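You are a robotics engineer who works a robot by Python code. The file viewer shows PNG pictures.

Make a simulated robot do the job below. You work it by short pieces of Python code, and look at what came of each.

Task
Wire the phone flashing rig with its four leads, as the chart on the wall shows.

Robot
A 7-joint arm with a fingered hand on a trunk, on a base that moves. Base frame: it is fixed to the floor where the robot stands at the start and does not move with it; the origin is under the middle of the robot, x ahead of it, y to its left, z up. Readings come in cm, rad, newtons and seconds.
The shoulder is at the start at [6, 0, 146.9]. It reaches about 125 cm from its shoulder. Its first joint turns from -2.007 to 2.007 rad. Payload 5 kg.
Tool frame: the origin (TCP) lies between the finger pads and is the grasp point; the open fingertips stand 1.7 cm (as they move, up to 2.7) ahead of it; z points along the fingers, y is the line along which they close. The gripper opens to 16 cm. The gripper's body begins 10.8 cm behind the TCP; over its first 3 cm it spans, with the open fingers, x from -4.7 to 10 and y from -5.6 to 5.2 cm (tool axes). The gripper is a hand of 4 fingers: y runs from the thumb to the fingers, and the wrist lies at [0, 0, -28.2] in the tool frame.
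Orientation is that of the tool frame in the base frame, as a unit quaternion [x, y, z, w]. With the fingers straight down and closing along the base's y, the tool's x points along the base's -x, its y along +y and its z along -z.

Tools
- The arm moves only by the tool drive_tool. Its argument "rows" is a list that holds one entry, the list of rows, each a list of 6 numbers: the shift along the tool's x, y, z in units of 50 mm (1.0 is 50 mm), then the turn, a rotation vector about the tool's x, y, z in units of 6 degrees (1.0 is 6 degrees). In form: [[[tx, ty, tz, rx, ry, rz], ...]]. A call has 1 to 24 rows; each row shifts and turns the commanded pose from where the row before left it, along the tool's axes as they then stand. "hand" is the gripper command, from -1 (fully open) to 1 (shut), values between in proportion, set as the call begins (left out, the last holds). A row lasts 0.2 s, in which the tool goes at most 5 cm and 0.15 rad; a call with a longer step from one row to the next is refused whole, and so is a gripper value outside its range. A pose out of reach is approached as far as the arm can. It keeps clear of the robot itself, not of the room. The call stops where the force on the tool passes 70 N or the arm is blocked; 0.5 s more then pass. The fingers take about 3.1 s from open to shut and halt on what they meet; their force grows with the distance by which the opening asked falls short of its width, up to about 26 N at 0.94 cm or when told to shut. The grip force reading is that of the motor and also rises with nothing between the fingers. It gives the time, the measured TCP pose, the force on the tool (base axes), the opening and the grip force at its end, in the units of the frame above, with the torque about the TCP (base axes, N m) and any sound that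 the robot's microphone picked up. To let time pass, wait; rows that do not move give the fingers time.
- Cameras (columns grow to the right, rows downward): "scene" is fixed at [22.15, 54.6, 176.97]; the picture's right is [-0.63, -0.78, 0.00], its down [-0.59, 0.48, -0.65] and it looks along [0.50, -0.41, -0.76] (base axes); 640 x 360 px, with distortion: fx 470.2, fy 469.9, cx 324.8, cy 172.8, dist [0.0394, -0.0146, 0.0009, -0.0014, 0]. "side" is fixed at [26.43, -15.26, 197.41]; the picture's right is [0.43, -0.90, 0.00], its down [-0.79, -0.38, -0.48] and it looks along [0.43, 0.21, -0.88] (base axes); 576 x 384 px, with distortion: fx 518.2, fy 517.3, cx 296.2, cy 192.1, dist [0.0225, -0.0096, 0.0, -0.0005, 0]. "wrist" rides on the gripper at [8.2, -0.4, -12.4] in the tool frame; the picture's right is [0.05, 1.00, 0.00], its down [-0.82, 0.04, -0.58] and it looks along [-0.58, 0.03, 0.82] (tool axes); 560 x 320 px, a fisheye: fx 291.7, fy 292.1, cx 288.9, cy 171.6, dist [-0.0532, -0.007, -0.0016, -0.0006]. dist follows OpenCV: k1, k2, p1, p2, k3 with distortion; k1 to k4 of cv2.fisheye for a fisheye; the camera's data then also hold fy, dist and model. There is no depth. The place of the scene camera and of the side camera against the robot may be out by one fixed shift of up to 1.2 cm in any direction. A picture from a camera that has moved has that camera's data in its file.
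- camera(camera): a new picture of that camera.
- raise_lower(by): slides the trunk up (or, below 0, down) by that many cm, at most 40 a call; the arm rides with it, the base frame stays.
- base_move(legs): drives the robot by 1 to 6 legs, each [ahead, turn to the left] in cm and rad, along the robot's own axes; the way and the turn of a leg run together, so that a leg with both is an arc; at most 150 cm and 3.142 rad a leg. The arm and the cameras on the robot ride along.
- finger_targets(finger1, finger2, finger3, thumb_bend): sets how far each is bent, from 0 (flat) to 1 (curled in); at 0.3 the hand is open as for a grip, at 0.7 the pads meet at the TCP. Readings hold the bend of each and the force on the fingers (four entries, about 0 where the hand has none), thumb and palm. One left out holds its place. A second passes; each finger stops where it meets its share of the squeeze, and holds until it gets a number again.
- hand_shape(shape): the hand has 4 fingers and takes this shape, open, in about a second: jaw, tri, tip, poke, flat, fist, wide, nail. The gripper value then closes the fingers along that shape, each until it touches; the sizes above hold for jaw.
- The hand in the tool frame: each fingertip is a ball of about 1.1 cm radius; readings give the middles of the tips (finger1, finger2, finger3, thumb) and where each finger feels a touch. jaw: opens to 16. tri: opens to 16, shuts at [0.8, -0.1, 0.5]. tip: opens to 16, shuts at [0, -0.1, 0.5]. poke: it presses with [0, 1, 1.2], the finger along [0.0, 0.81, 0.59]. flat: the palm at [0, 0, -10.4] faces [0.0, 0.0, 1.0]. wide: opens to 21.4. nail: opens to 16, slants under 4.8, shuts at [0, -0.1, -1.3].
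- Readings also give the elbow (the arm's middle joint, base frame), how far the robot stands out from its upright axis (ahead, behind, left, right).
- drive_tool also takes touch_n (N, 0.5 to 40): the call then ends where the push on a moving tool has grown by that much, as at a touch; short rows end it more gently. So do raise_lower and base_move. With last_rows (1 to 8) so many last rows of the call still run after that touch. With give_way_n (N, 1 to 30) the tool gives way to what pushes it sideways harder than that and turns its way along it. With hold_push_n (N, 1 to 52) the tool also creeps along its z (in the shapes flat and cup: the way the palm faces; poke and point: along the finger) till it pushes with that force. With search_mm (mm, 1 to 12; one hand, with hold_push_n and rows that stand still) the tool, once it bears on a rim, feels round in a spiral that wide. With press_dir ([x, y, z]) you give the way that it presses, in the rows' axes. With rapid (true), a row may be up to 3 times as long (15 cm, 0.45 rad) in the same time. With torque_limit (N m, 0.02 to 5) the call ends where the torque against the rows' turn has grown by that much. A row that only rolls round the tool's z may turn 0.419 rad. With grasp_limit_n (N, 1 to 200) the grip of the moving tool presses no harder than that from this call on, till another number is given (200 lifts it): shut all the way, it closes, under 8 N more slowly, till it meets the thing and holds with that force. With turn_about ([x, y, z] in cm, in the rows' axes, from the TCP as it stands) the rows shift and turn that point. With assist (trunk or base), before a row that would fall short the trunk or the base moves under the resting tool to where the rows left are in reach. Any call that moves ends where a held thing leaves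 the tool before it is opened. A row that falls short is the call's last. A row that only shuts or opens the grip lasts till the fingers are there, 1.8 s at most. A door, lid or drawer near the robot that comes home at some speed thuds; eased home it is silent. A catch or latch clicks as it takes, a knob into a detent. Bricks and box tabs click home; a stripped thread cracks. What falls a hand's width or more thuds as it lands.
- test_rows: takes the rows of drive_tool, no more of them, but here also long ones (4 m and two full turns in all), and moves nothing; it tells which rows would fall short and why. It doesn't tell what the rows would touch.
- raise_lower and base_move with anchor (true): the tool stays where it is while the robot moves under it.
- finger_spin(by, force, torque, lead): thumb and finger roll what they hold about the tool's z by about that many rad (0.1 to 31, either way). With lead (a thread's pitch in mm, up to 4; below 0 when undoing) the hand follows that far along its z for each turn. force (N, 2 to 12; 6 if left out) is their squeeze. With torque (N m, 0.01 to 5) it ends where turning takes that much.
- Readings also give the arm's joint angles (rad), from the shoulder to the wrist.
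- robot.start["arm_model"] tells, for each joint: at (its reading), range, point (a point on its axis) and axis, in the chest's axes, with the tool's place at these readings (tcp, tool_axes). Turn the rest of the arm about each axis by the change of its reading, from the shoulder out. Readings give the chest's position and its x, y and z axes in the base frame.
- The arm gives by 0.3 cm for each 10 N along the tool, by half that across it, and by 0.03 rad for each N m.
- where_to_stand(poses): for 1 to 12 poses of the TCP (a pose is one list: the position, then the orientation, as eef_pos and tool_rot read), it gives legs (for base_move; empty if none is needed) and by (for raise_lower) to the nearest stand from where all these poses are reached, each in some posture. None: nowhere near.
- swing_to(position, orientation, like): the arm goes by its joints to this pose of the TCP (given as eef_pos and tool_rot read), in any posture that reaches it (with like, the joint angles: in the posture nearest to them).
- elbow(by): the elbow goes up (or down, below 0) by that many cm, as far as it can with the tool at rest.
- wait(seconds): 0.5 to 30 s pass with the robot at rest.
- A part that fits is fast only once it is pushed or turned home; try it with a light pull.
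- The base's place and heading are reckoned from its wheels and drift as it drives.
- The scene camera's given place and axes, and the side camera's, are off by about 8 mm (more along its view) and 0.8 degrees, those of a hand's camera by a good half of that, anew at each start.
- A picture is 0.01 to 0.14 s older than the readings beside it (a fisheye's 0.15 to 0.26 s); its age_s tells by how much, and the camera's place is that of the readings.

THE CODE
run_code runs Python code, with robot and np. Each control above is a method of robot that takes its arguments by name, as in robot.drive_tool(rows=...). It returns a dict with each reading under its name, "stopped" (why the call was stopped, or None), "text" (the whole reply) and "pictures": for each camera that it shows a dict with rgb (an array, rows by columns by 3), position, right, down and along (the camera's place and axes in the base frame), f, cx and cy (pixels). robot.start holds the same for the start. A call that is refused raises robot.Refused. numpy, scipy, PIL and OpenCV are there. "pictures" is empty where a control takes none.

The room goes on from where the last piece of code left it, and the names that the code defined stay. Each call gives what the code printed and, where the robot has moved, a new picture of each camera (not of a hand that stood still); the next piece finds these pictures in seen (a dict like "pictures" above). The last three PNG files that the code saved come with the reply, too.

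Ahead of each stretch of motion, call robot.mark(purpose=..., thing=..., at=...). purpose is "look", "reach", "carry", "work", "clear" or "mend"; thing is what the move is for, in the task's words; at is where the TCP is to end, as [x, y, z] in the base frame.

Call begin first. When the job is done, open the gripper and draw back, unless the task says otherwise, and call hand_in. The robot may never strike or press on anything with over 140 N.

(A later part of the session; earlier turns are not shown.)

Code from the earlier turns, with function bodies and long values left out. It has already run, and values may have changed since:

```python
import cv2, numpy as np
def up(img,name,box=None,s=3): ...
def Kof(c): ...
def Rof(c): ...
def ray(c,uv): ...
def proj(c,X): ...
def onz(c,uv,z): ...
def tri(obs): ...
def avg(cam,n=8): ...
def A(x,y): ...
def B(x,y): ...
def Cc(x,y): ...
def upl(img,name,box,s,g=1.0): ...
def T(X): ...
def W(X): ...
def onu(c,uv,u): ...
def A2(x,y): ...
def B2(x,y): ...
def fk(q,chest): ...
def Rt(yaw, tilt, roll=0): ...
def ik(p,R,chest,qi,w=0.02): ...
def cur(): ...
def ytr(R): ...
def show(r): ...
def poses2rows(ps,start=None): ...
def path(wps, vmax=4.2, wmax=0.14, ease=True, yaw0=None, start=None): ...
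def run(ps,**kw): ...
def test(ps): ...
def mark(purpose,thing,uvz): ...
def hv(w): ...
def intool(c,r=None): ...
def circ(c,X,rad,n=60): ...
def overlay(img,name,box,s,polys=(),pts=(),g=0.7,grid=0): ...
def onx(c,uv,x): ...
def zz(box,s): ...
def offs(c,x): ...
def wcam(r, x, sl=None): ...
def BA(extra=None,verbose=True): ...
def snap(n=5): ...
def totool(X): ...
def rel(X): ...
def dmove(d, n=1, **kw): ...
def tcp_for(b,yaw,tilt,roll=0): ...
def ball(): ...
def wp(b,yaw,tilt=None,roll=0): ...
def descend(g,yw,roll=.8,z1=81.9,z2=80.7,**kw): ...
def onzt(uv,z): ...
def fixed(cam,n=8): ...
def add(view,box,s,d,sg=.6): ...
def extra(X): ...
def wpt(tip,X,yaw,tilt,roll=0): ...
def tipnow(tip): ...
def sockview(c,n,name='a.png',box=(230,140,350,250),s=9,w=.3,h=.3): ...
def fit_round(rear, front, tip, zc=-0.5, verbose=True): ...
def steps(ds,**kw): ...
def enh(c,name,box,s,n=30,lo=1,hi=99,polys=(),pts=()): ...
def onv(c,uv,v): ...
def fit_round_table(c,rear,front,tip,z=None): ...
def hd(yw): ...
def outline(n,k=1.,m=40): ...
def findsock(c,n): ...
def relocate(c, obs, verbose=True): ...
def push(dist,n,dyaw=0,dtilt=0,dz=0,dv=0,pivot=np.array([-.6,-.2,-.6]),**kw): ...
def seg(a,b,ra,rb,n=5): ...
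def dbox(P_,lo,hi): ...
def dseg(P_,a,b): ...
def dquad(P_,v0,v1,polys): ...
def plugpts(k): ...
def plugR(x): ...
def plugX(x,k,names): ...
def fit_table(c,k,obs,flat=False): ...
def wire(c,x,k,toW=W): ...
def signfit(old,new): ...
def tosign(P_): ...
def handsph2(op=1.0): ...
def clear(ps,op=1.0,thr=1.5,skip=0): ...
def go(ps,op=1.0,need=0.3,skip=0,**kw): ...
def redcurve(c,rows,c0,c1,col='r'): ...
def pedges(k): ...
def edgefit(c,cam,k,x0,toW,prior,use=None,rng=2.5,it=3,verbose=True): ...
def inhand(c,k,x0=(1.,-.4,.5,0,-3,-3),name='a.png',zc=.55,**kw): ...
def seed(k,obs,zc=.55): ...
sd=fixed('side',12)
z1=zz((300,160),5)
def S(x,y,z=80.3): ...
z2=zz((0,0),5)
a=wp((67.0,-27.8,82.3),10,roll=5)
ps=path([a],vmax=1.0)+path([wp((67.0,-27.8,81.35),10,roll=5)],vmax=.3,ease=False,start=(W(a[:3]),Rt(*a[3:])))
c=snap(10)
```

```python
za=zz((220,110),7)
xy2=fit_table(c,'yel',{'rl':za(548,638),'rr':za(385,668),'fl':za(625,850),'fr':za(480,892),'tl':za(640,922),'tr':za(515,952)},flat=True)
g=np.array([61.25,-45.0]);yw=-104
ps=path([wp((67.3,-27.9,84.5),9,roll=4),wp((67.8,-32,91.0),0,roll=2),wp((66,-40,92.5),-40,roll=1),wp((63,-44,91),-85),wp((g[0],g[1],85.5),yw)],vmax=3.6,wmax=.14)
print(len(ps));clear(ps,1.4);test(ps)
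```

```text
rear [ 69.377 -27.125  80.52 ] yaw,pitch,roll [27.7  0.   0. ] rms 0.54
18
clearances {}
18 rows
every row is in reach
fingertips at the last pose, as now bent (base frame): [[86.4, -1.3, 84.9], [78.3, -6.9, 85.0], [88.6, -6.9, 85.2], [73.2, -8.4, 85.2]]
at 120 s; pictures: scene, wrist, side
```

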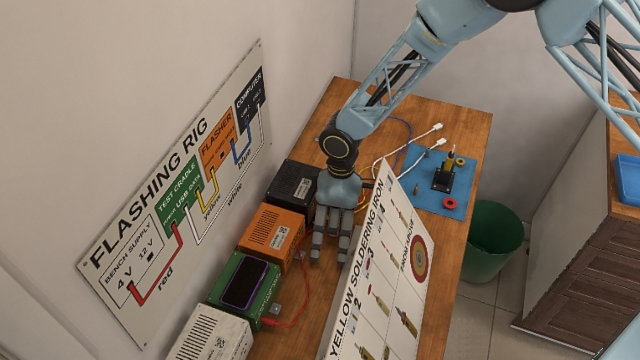

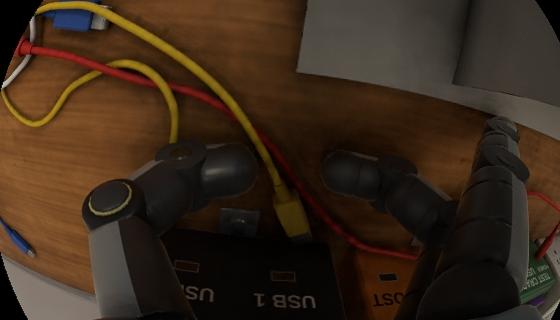

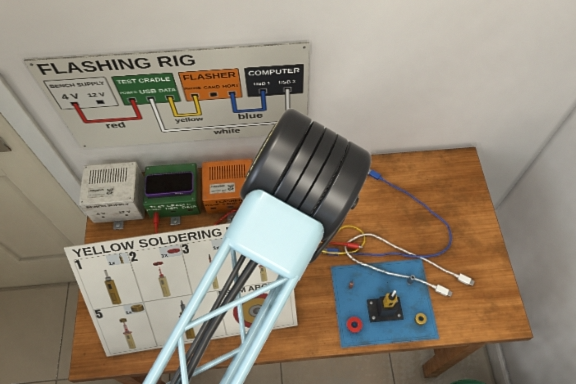

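```python
mark('mend','red lead, second plug',wp((g[0],g[1],82),yw))
r=go(ps,op=1.4)
c=snap(12);overlay(c['rgb'],'b.png',(0,0,560,320),2,g=.6,grid=40);overlay(c['rgb'],'a.png',(220,70,360,220),7,g=.5,grid=10)
```

```text
clearances {}
t 123.9 stop None | uvz [ 61.444 -45.168  83.91 ] ytr [-103.9   -0.5    0.1] F [0.  1.  0.7] w 2.93 gf 0.1 ff [0.0, 0.0, 0.0, 0.1, 0.0, 0.1]
   q [0.072, 1.051, -0.052, 1.618, 0.112, 0.478, -0.489] elb [ 43. -29. 151.] chest 130.02
   > joints allow a turn about the tool's z of: [4.189, -3.316]
at 124 s; pictures: scene, wrist, side, b.png, a.png
```

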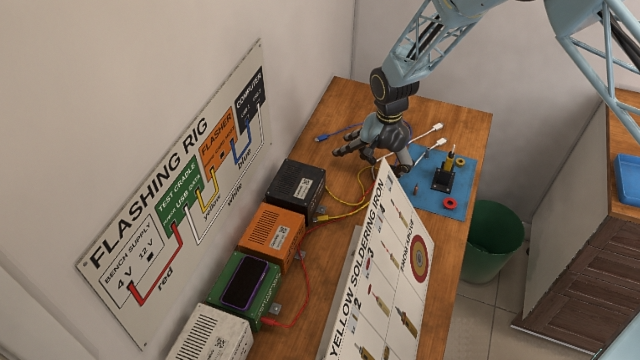

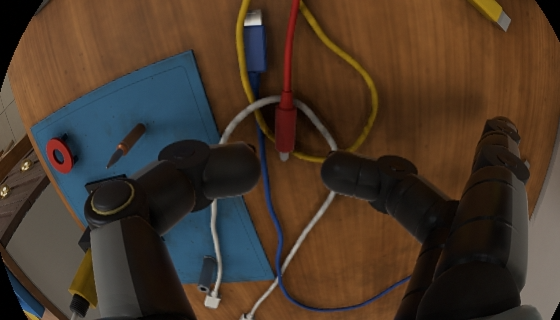

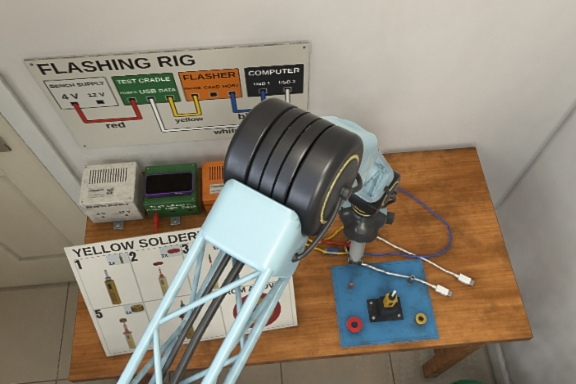

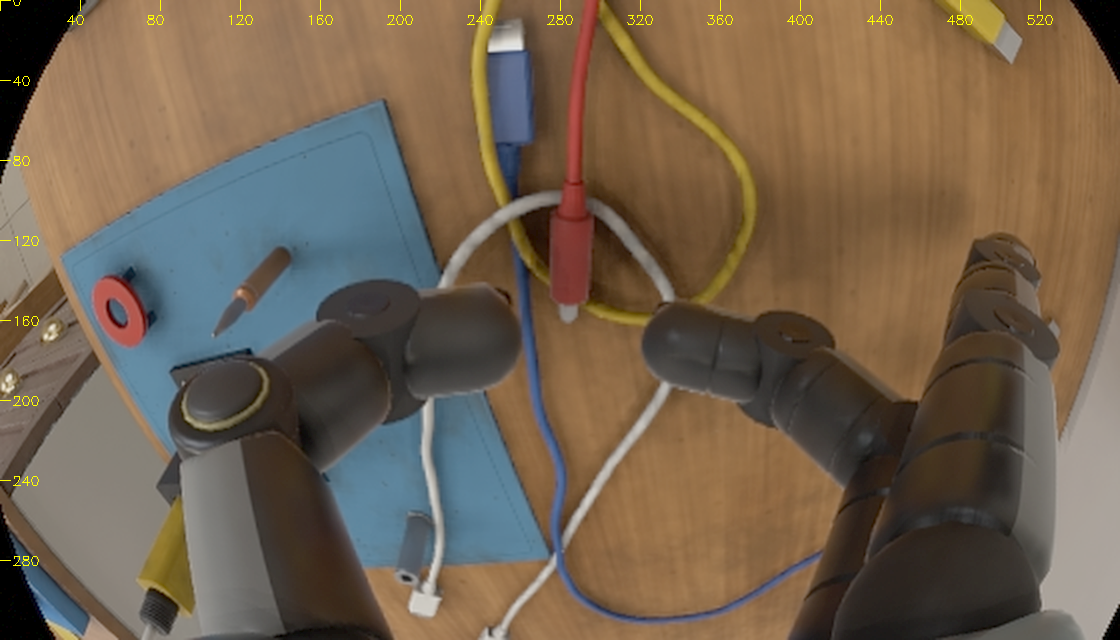

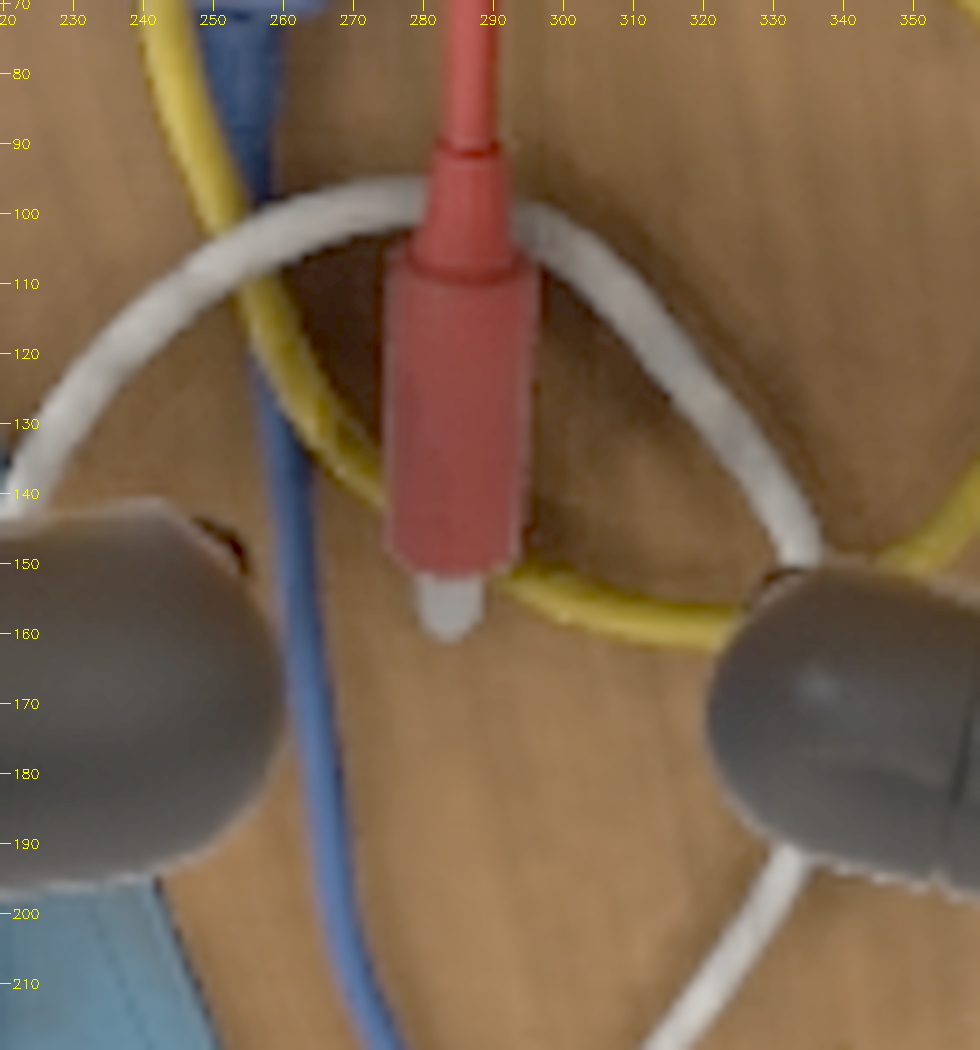

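```python
za=zz((220,70),7)
for n,p,q in [('rear',(460,262),(236,422)),('front',(453,560),(292,433)),('tip',(448,630),(306,435)),('W at Y',(232,250),(240,462)),('relief end',(468,150),(213,417))]:
    X,res=tri([(c,za(*p)),(sd,z1(*q))]);print(n,T(X).round(2),res)
im=c['rgb'].astype(float);sc=im[...,0]/(im[...,1]+5)
for y in(112,120,128,136,144):
    a=sc[y,268:304];xs=np.arange(268,304);xf=np.arange(268,303,.05);af=np.interp(xf,xs,a);th=(np.median(a[12:24])+1.35)/2
    e=xf[af>th];A,B=ray(c,(e[0],y)),ray(c,(e[-1],y));ang=np.arccos(A@B);m=(A+B)/np.linalg.norm(A+B)
    print(y,e[0].round(1),e[-1].round(1),T(c['position']+m*.58/np.sin(ang/2)).round(2))
for z in(80.9,81.1,81.3):
    print(z,[T(onz(c,za(*p),z+dz)).round(2)[:2].tolist() for p,dz in(((460,285),.58),((453,572),.5))])
print(ball())
```

```text
rear [ 61.51 -43.29  81.62] [array([-0.6, -0.8]), array([ 0.2, -0.1])]
front [ 60.84 -45.98  81.54] [array([-1.6, -1.6]), array([ 0.4, -0.4])]
tip [ 60.66 -46.63  81.62] [array([-1.6, -1.6]), array([ 0.4, -0.4])]
W at Y [ 59.64 -43.19  80.96] [array([0.7, 1.2]), array([-0.3,  0.2])]
relief end [ 61.77 -42.23  81.88] [array([-1. , -1.6]), array([ 0.4, -0.2])]
112 276.3 297.1 [ 61.58 -43.55  81.89]
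120 276.3 294.7 [ 61.23 -44.81  80.11]
128 276.0 293.7 [ 61.02 -45.56  79.68]
136 276.3 293.6 [ 60.9  -46.22  79.54]
144 276.0 292.6 [ 60.67 -47.04  79.14]
80.9 [[61.48, -43.6], [60.87, -46.31]]
81.1 [[61.5, -43.52], [60.89, -46.2]]
81.3 [[61.52, -43.44], [60.92, -46.08]]
[ 61.343 -45.154  85.21 ]
at 124 s; pictures: none, as the robot has not moved
```

```python
g=np.array([61.21,-44.8]);yw=-103
a=wp((g[0],g[1],82.9),yw)
ps=path([a],vmax=1.0)+path([wp((g[0],g[1],81.85),yw)],vmax=.3,ease=False,start=(W(a[:3]),Rt(*a[3:])))
r=go(ps,op=.9,touch_n=3,hand=hv(1.75));print(ball())
c=snap(12);overlay(c['rgb'],'a.png',(220,100,360,240),7,g=.5,grid=10)
```

```text
clearances {}
t 126.0 stop None | uvz [ 61.419 -44.758  80.57 ] ytr [-102.8    0.3   -0.2] F [-1.1 -1.   1.6] w 1.79 gf 0.1 ff [0.0, 0.0, 0.0, 0.1, 0.0, 0.0]
   q [0.063, 1.105, -0.056, 1.6, 0.101, 0.44, -0.49] elb [ 43. -29. 149.] chest 130.02
   > joints allow a turn about the tool's z of: [4.189, -3.316]
[ 61.328 -44.73   81.87 ]
at 126 s; pictures: scene, wrist, side, a.png
```

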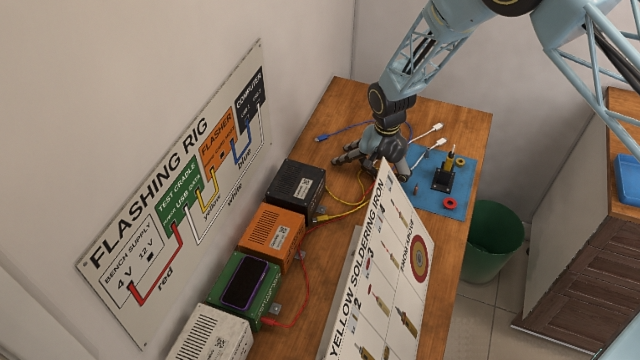

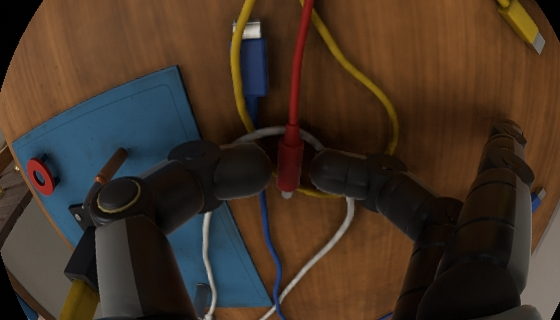

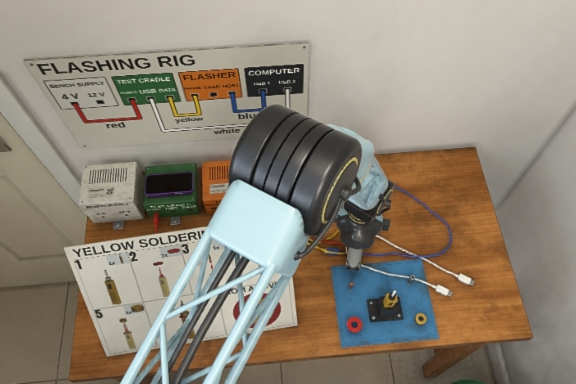

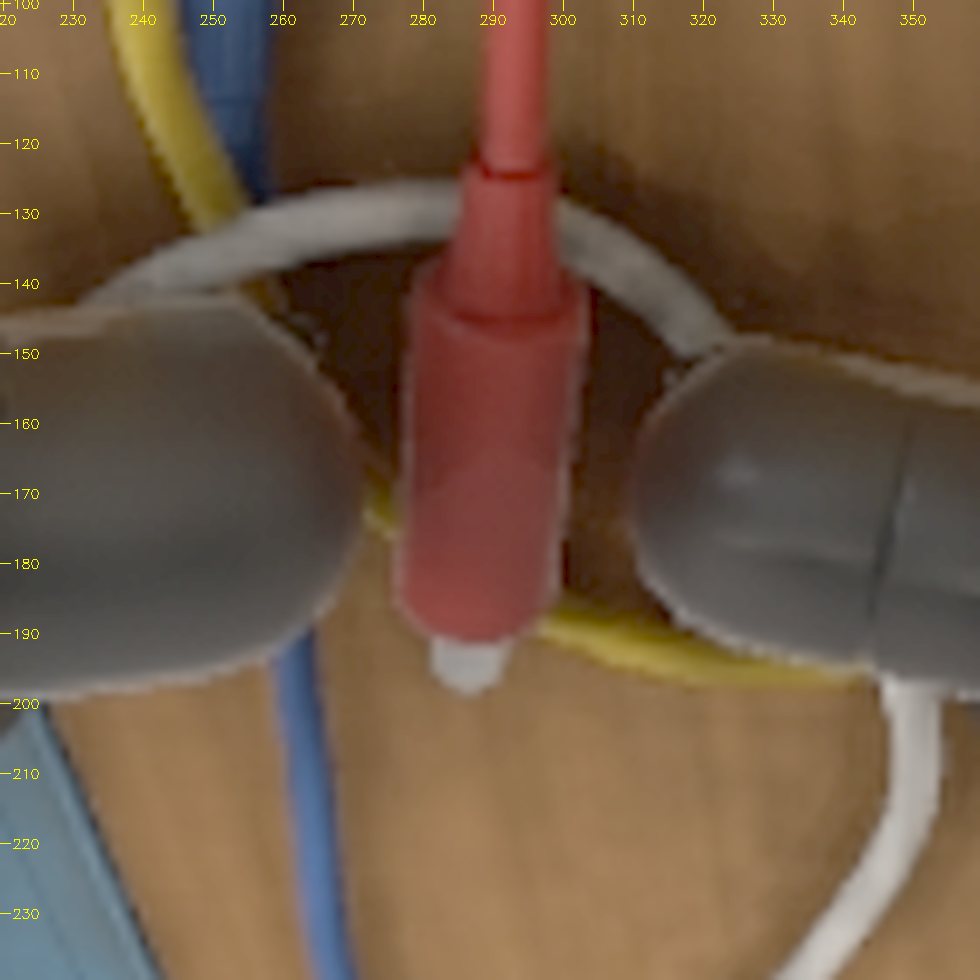

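```python
r=show(robot.drive_tool(rows=[[[0]*6]*5],hand=1,grasp_limit_n=5))
print(r['fingertips'])
if r['grip_width']>0.3:
    r=steps([[0,0,.6],[0.1,0.1,.8],[.2,.2,.9]])
c=snap(12);overlay(c['rgb'],'a.png',(220,100,360,240),7,g=.5,grid=10);overlay(c['rgb'],'b.png',(0,0,560,320),2,g=.6,grid=40)
```

```text
t 127.7 stop None | uvz [ 61.416 -44.803  80.58 ] ytr [-102.8    0.3   -0.1] F [ 0.5 -0.5  1.3] w 0.48 gf 5.0 ff [0.6, 4.1, 0.7, 0.0, 4.0, 0.1]
   q [0.065, 1.103, -0.054, 1.602, 0.101, 0.436, -0.492] elb [ 43. -30. 148.] chest 130.02
   > mean force: [0.18, -0.3, 0.78]
   > touch: [[3.03, 11.22, 0.62], [0.11, 0.44, -0.88], [-3.06, 11.23, 0.57], [0.1, -0.66, -0.93]]
   > joints allow a turn about the tool's z of: [4.189, -3.316]
[[2.97, 11.26, -0.41], [0.03, 1.25, -1.24], [-3.01, 11.21, -0.43], [0.0, -1.64, -1.35]]
t 128.7 stop None | uvz [ 61.636 -44.352  82.81 ] ytr [-102.8    0.4   -0.1] F [ 0.2  0.2 -0.3] w 0.48 gf 5.3 ff [0.0, 4.3, 0.0, 0.1, 4.3, 0.0]
   q [0.054, 1.065, -0.058, 1.621, 0.099, 0.459, -0.483] elb [ 43. -29. 150.] chest 130.02
   > touch: [-, [0.17, 0.45, -0.9], -, [-0.08, -0.52, -0.83]]
   > joints allow a turn about the tool's z of: [4.189, -3.316]
at 129 s; pictures: scene, wrist, side, a.png, b.png
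```

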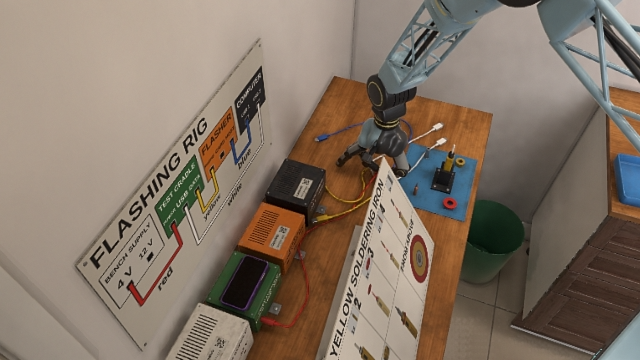

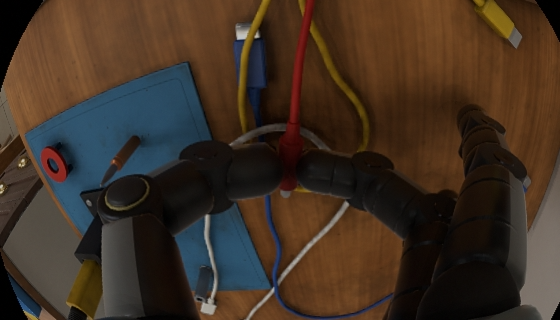

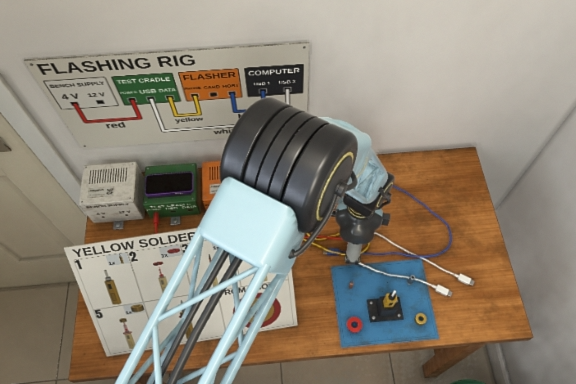

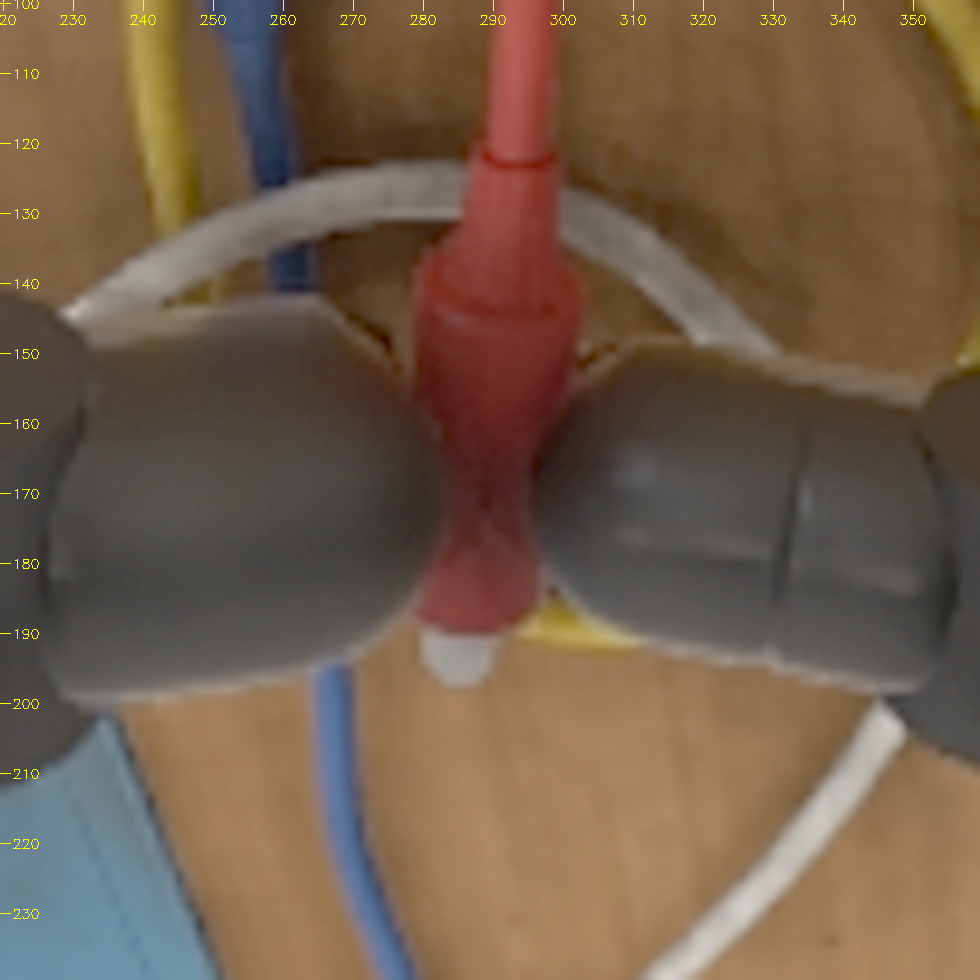

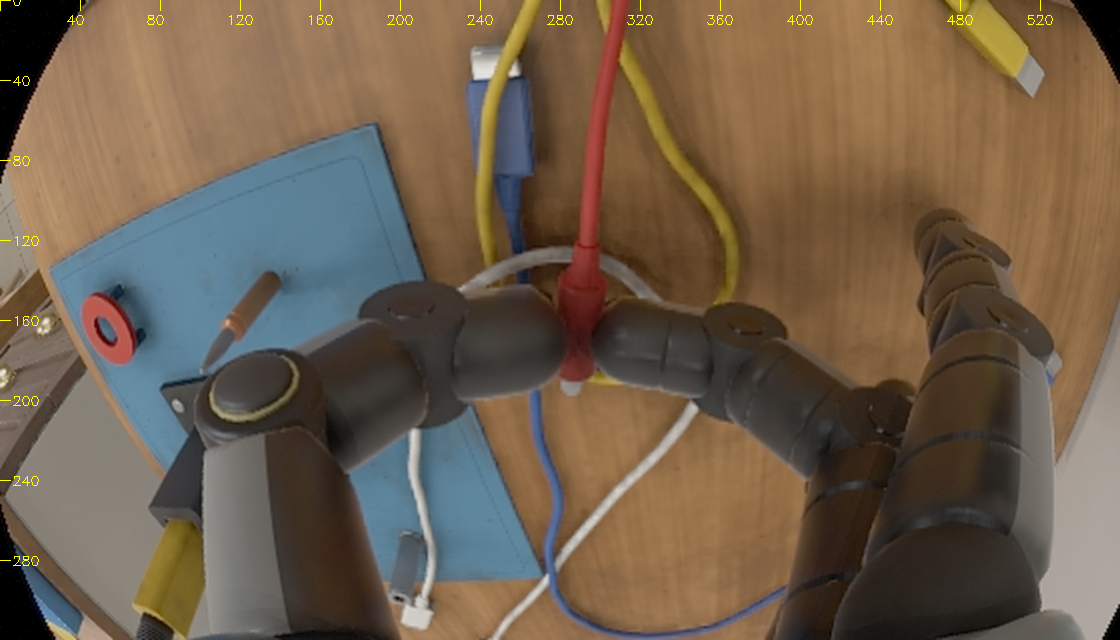

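```python
enh('wrist','a.png',(235,115,345,210),9,n=40,lo=0.5,hi=90)
enh('scene','b.png',(330,140,420,220),10,n=30)
enh('side','c.png',(310,215,400,285),10,n=30)
```

```text
at 129 s; pictures: a.png, b.png, c.png
```

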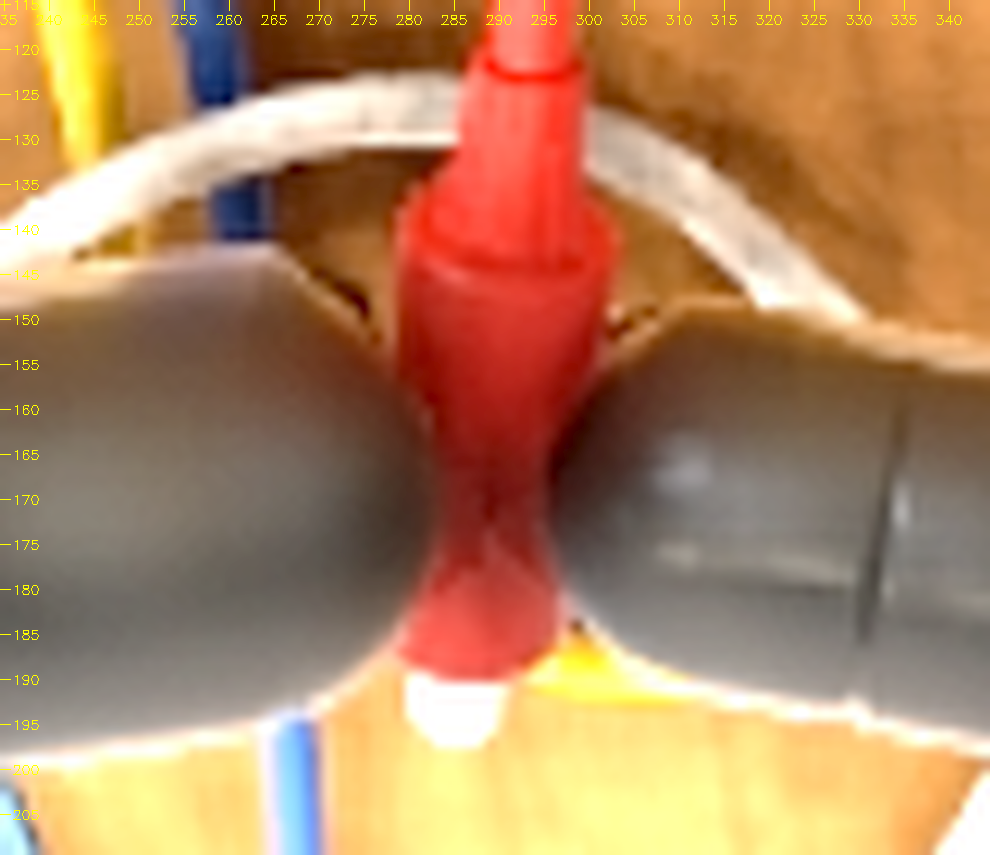

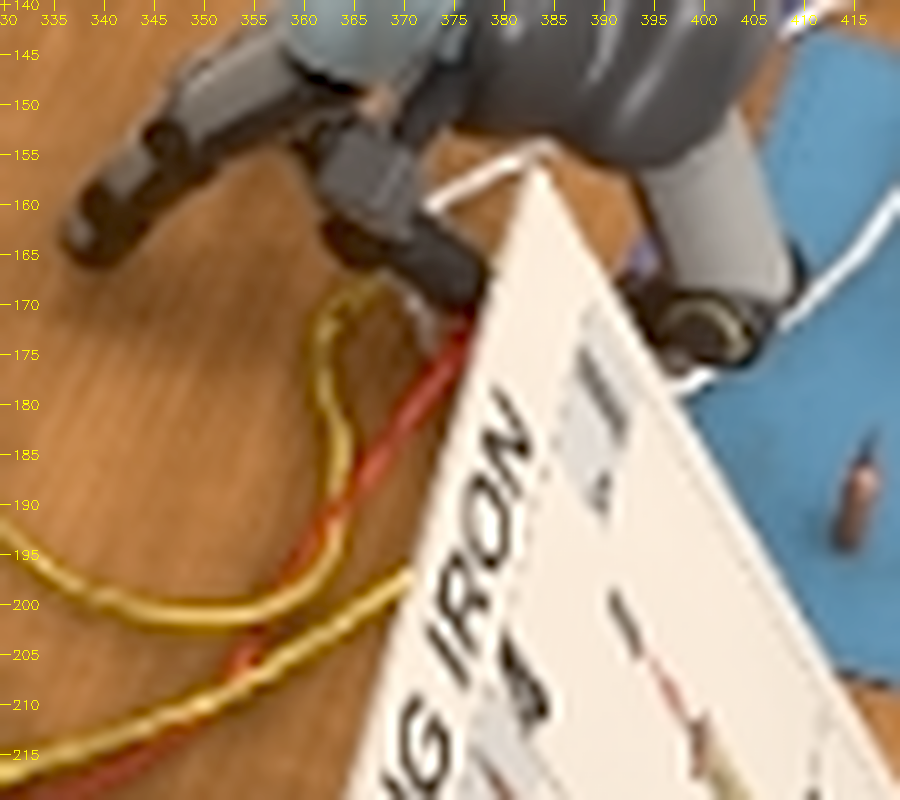

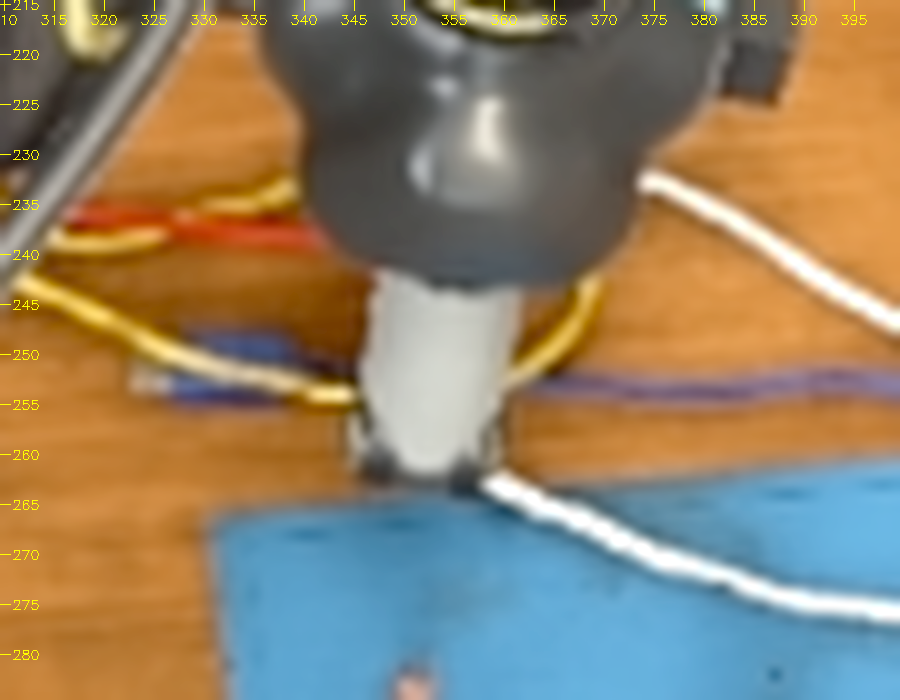

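```python
sd=fixed('side',10);s2=fixed('scene',10)
zs_=zz((310,215),10)
Yside=np.array([zs_(*p) for p in[(505,378),(535,362),(565,335),(585,305),(592,280)]])
for z in(80.2,80.8,81.5,82.2,82.8):
    print(z,'wrist Y->side',[proj(sd,onz(c,p,z)).round(1).tolist() for p in((295,188),(305,189.5))],T(onz(c,(300,189),z)).round(1),' W apex->',T(onz(c,(305,132),z)).round(1),proj(s2,onz(c,(312,138),z)).round(1))
print(Yside.round(1))
print([T(onz(sd,p,80.3)).round(1).tolist() for p in Yside])
```

```text
80.2 wrist Y->side [[368.3, 245.6], [368.9, 243.1]] [ 61.6 -48.8  80.2]  W apex-> [ 62.5 -44.5  80.2] [373.6 176.1]
80.8 wrist Y->side [[366.6, 244.5], [367.2, 242.1]] [ 61.6 -48.3  80.8]  W apex-> [ 62.5 -44.2  80.8] [373.4 175.5]
81.5 wrist Y->side [[364.6, 243.3], [365.2, 240.9]] [ 61.7 -47.7  81.5]  W apex-> [ 62.6 -43.8  81.5] [373.1 174.9]
82.2 wrist Y->side [[362.7, 242.0], [363.2, 239.7]] [ 61.8 -47.2  82.2]  W apex-> [ 62.6 -43.4  82.2] [372.9 174.2]
82.8 wrist Y->side [[360.9, 240.9], [361.5, 238.7]] [ 61.8 -46.7  82.8]  W apex-> [ 62.6 -43.1  82.8] [372.7 173.6]
[[360.  252.4]
 [363.  250.8]
 [366.  248. ]
 [368.  245. ]
 [368.8 242.6]]
[[59.6, -46.4, 80.3], [60.0, -47.1, 80.3], [60.6, -48.0, 80.3], [61.3, -48.6, 80.3], [62.0, -48.8, 80.3]]
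at 129 s; pictures: none, as the robot has not moved
```

```python
print('yellow1 tip',T(onz(c,(518,40),80.9)).round(1),'front',T(onz(c,(507,30),81.1)).round(1),'rear',T(onz(c,(484,3),81.1)).round(1))
g=np.array([69.2,-45.8]);yw=-85
mark('mend','red lead, second plug',wp((g[0],g[1],81.3),yw,roll=2))
a=wp((g[0],g[1],82.4),yw,roll=2)
ps=path([wp((64.5,-44.8,84.6),-96,roll=1),wp((68.6,-45.7,83.8),-86,roll=2),a],vmax=2.2)
ps2=path([wp((g[0],g[1],81.35),yw,roll=2)],vmax=.35,ease=False,start=(W(a[:3]),Rt(*a[3:])))
clear(ps+ps2,.3)
r=go(ps+ps2,op=.3);print(ball())
r=show(robot.drive_tool(rows=[[[0]*6]],hand=hv(2.2)))
c=snap(12);overlay(c['rgb'],'b.png',(0,0,560,320),2,g=.6,grid=40)
```

```text
yellow1 tip [ 77.6 -38.9  80.9] front [ 76.3 -38.3  81.1] rear [ 74.3 -36.8  81.1]
clearances {}
clearances {}
t 131.3 stop None | uvz [ 69.309 -45.857  80.33 ] ytr [-85.   -0.2   3.4] F [-2.3  0.6  5.5] w 0.42 gf 4.9 ff [4.6, 4.2, 1.5, 0.0, 4.2, 0.1]
   q [0.099, 1.18, 0.045, 1.401, -0.003, 0.52, -0.702] elb [ 44. -31. 145.] chest 130.03
   > touch: [[2.99, 10.27, 0.94], [-0.13, 0.43, -0.35], [-3.01, 10.5, 0.94], [0.08, -0.69, -0.48]]
   > joints allow a turn about the tool's z of: [4.363, -2.967]
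[ 69.133 -45.877  81.622]
t 134.0 stop None | uvz [ 69.343 -45.877  80.35 ] ytr [-85.   -0.2   3.7] F [-0.8 -0.6  0.4] w 2.2 gf 0.0 ff [0.0, 0.0, 0.1, 0.1, 0.1, 0.0]
   q [0.106, 1.176, 0.052, 1.407, -0.002, 0.511, -0.707] elb [ 43. -31. 145.] chest 130.02
   > mean force: [0.08, 0.07, 0.47]
   > joints allow a turn about the tool's z of: [4.363, -2.967]
at 134 s; pictures: scene, wrist, side, b.png
```

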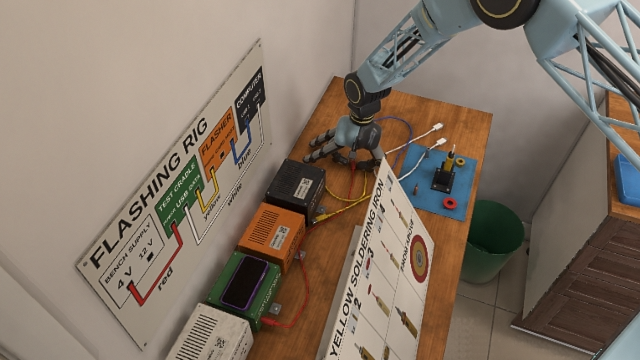

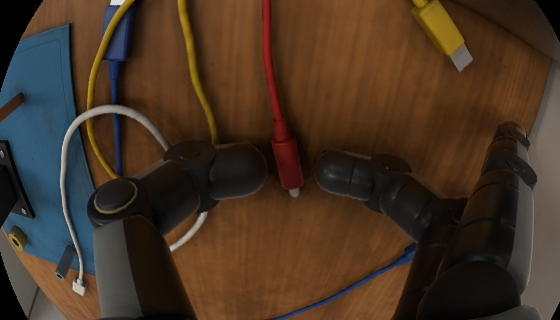

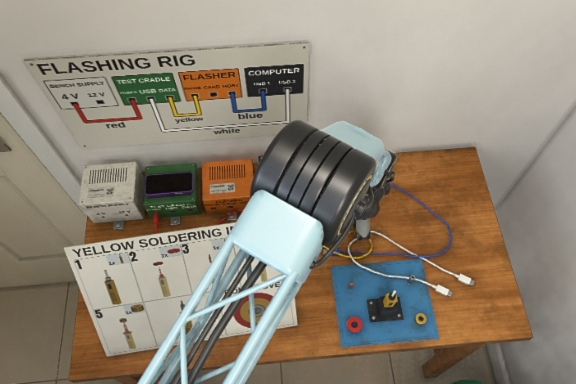

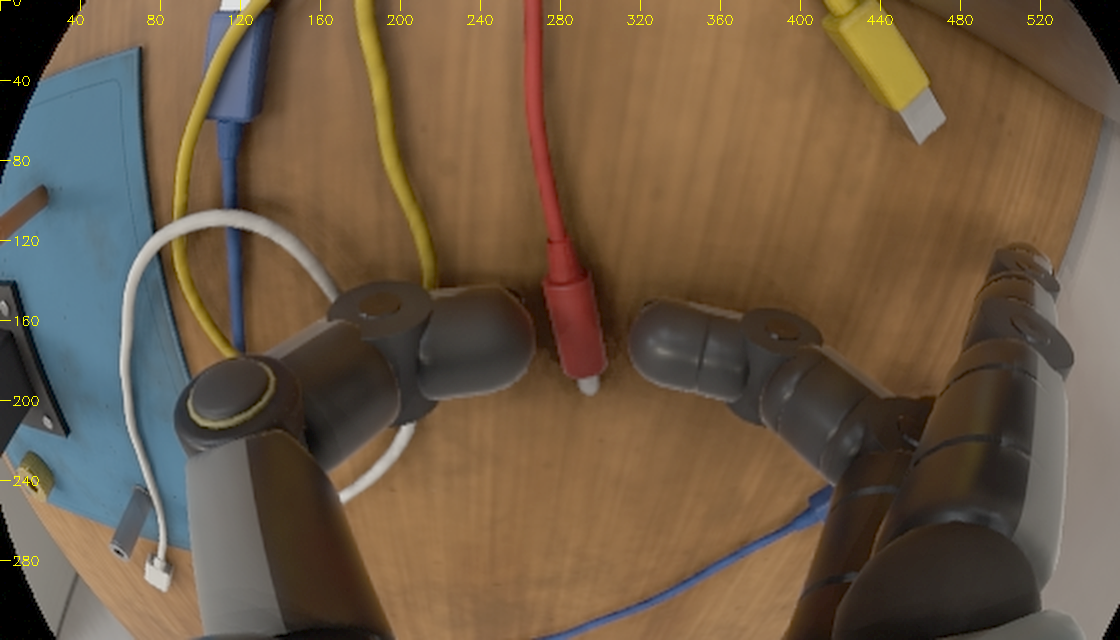

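```python
z3=zz((0,0),2)
xy1=fit_table(c,'yel',{'rl':z3(872,3),'rr':z3(838,20),'fl':z3(928,83),'fr':z3(897,112),'tl':z3(946,120),'tr':z3(920,143)},flat=True)
g=xy2[:2]-1.05*hd(xy2[3]);yw=13;print(g)
mark('reach','yellow lead, first plug',wp((g[0],g[1],81.2),yw,roll=3))
ps=path([wp((69.2,-45.8,84.5),-84,roll=2),wp((68.8,-44,91.0),-62,roll=2),wp((68.5,-37,92),-15,roll=3),wp((68.3,-30.5,89.5),10,roll=3),wp((g[0],g[1],84.6),yw,roll=3)],vmax=3.6,wmax=.14)
r=go(ps,op=1.0,need=.3)
c=snap(12);overlay(c['rgb'],'b.png',(0,0,560,320),2,g=.6,grid=40);overlay(c['rgb'],'a.png',(220,80,360,230),7,g=.5,grid=10)
```

```text
rear [ 74.357 -36.712  80.561] yaw,pitch,roll [-36.3   0.6  -0. ] rms 1.65
[ 68.448 -27.614]
clearances {('f1', 'black box'): (1.5, 3)}
t 137.7 stop None | uvz [ 68.372 -27.423  82.89 ] ytr [12.9 -1.4  3.2] F [0.3 0.3 0. ] w 2.25 gf 0.1 ff [0.0, 0.1, 0.0, 0.1, 0.0, 0.0]
   q [0.103, 1.1, 0.356, 1.639, -0.565, 0.562, -1.758] elb [ 43. -29. 149.] chest 130.02
   > joints allow a turn about the tool's z of: [5.934, -1.571]
at 138 s; pictures: scene, wrist, side, b.png, a.png
```

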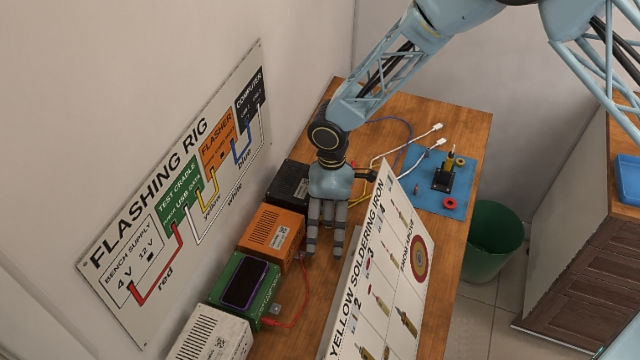

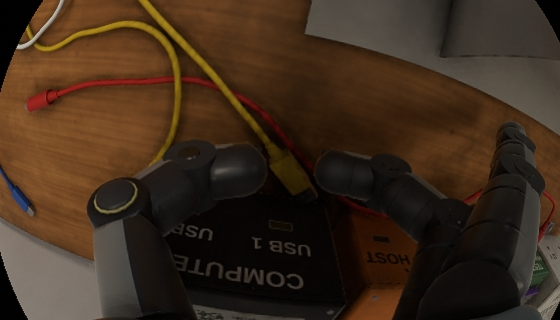

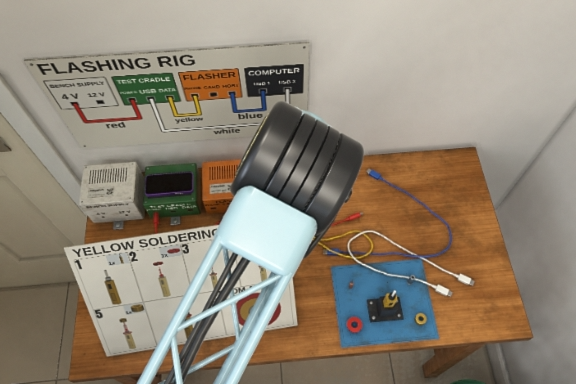

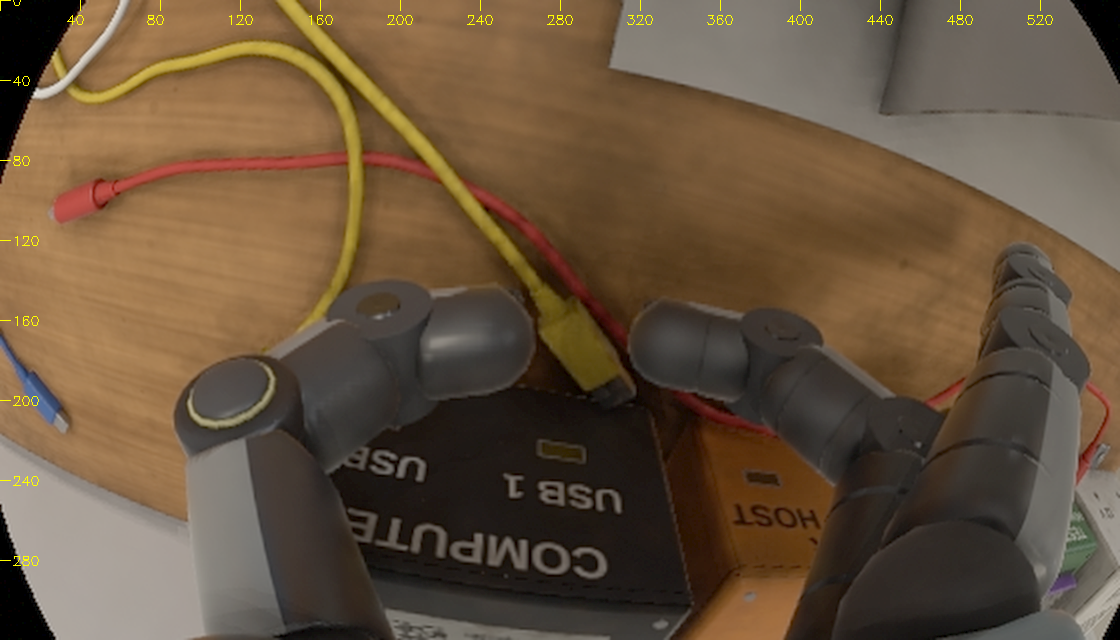

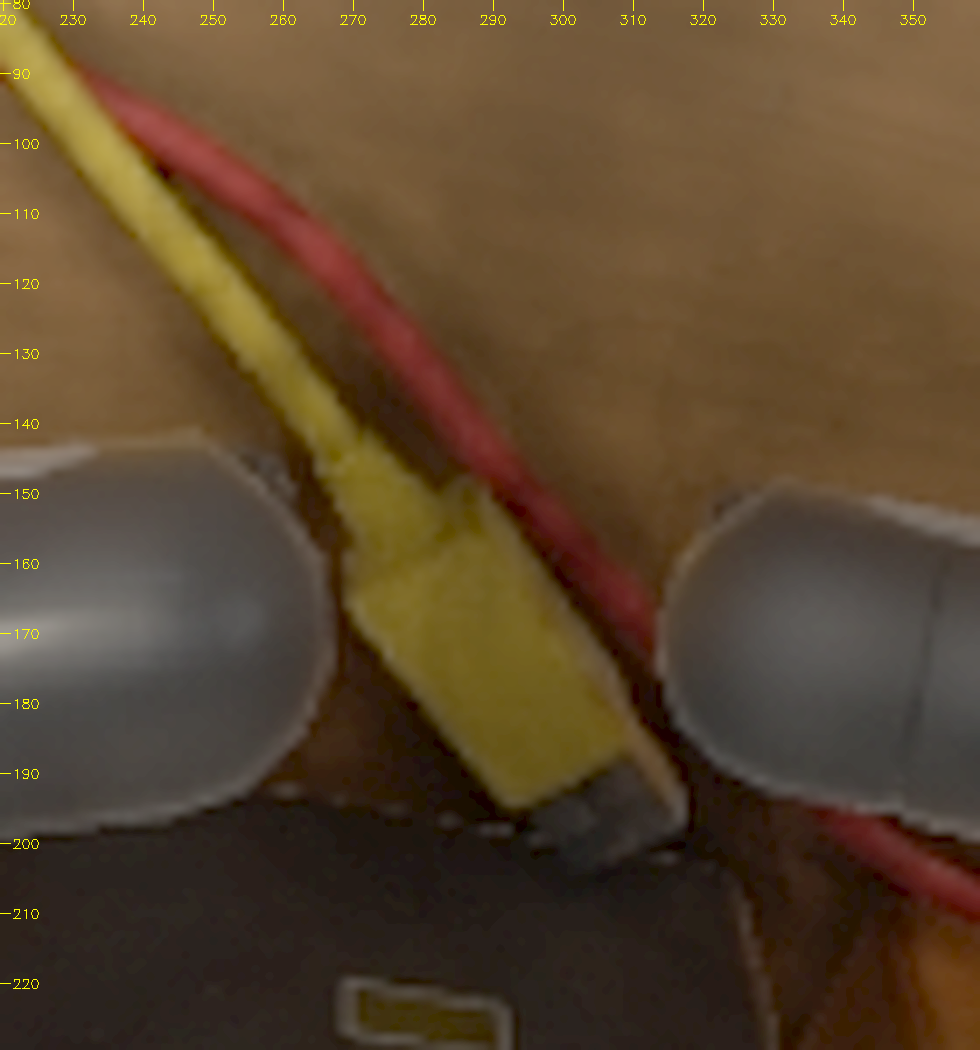

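```python
za=zz((220,80),7)
xy2=fit_table(c,'yel',{'rl':za(482,522),'rr':za(350,598),'fl':za(628,750),'fr':za(512,812),'tl':za(678,835),'tr':za(590,872)},flat=True)
overlay(c['rgb'],'a.png',(220,80,360,230),7,wire(c,xy2,'yel'),g=.45,grid=10)
RC=T(onz(c,[za(*p) for p in[(130,115),(240,180),(340,265),(420,370),(500,470),(580,550),(640,615),(860,830)]],80.2));print(RC.round(2))
print('Y cord',T(onz(c,[za(*p) for p in[(345,452),(250,340),(130,180)]],80.6)).round(2))
for yw in(15,20,25,30):
    g=xy2[:2]-1.05*hd(xy2[3]);print(yw,g.round(2),end=' ');w=wp((g[0],g[1],81.55),yw,roll=2);
    clear([(W(w[:3]),Rt(*w[3:]))]*2,.6,skip=1,thr=2)
```

```text
rear [ 69.803 -27.588  80.634] yaw,pitch,roll [46.5  0.4  0.1] rms 1.02
[[ 66.77 -30.8   80.2 ]
 [ 67.12 -29.79  80.2 ]
 [ 67.68 -28.8   80.2 ]
 [ 68.47 -27.89  80.2 ]
 [ 69.25 -26.95  80.2 ]
 [ 69.87 -26.02  80.2 ]
 [ 70.4  -25.26  80.2 ]
 [ 72.34 -22.22  80.2 ]]
Y cord [[ 69.19 -28.37  80.6 ]
 [ 68.35 -29.4   80.6 ]
 [ 67.17 -30.67  80.6 ]]
15 [ 69.08 -28.35] clearances {('th', 'black box'): (0.8, 1), ('f3', 'orange box'): (1.6, 1), ('f3', 'black box'): (1.6, 1), ('palm', 'black box'): (1.9, 1)}
20 [ 69.08 -28.35] clearances {('th', 'black box'): (0.2, 1), ('f1', 'rib2'): (1.4, 1), ('palm', 'black box'): (1.9, 1)}
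25 [ 69.08 -28.35] clearances {('th', 'black box'): (-0.3, 1), ('f1', 'rib2'): (0.4, 1), ('palm', 'black box'): (1.9, 1)}
30 [ 69.08 -28.35] clearances {('th', 'black box'): (-0.9, 1), ('f1', 'rib2'): (-0.6, 1), ('palm', 'black box'): (1.8, 1)}
at 138 s; pictures: a.png
```

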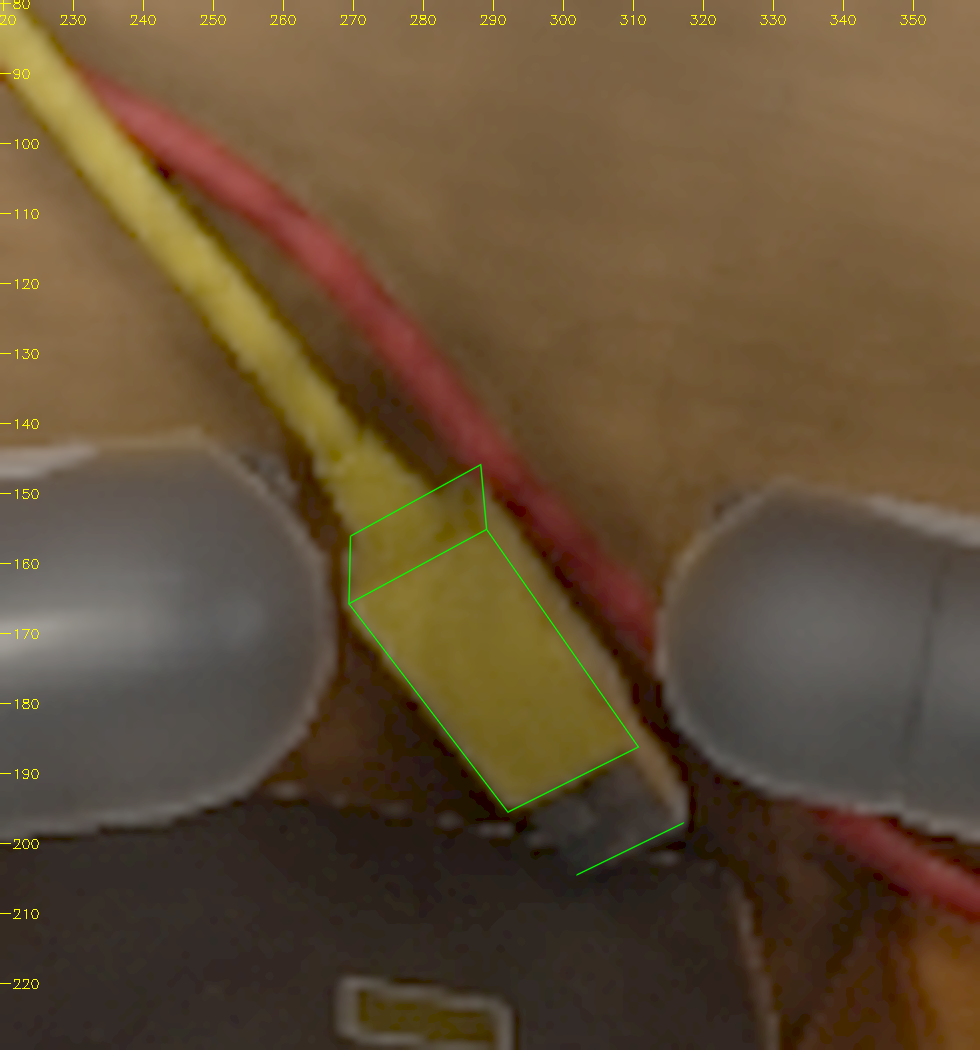

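```python
g=xy2[:2]-1.55*hd(xy2[3])+.05*hd(110);yw=20
a=wp((g[0],g[1],82.7),yw,roll=2)
ps=path([a],vmax=.7,wmax=.06)+path([wp((g[0],g[1],81.6),yw,roll=2)],vmax=.25,ease=False,start=(W(a[:3]),Rt(*a[3:])))
r=go(ps,op=.6,need=.3,touch_n=2.5,hand=hv(1.15));print(ball(),r['fingertips'])
c=snap(15);overlay(c['rgb'],'a.png',(230,110,350,240),8,g=.45,grid=10)
```

```text
clearances {('th', 'black box'): (0.6, 8), ('f1', 'rib2'): (1.0, 8)}
t 140.1 stop None | uvz [ 68.722 -28.618  80.38 ] ytr [19.7  0.1  2.1] F [0.1 0.1 0. ] w 1.16 gf 0.1 ff [0.1, 0.0, 0.0, 0.0, 0.0, 0.0]
   q [0.115, 1.141, 0.356, 1.62, -0.627, 0.52, -1.843] elb [ 44. -30. 147.] chest 130.02
   > joints allow a turn about the tool's z of: [6.109, -1.571]
[ 68.77  -28.758  81.675] [[3.04, 12.01, -1.07], [0.04, 1.61, -1.24], [-2.93, 12.4, -1.48], [-0.06, -1.89, -1.41]]
at 140 s; pictures: scene, wrist, side, a.png
```

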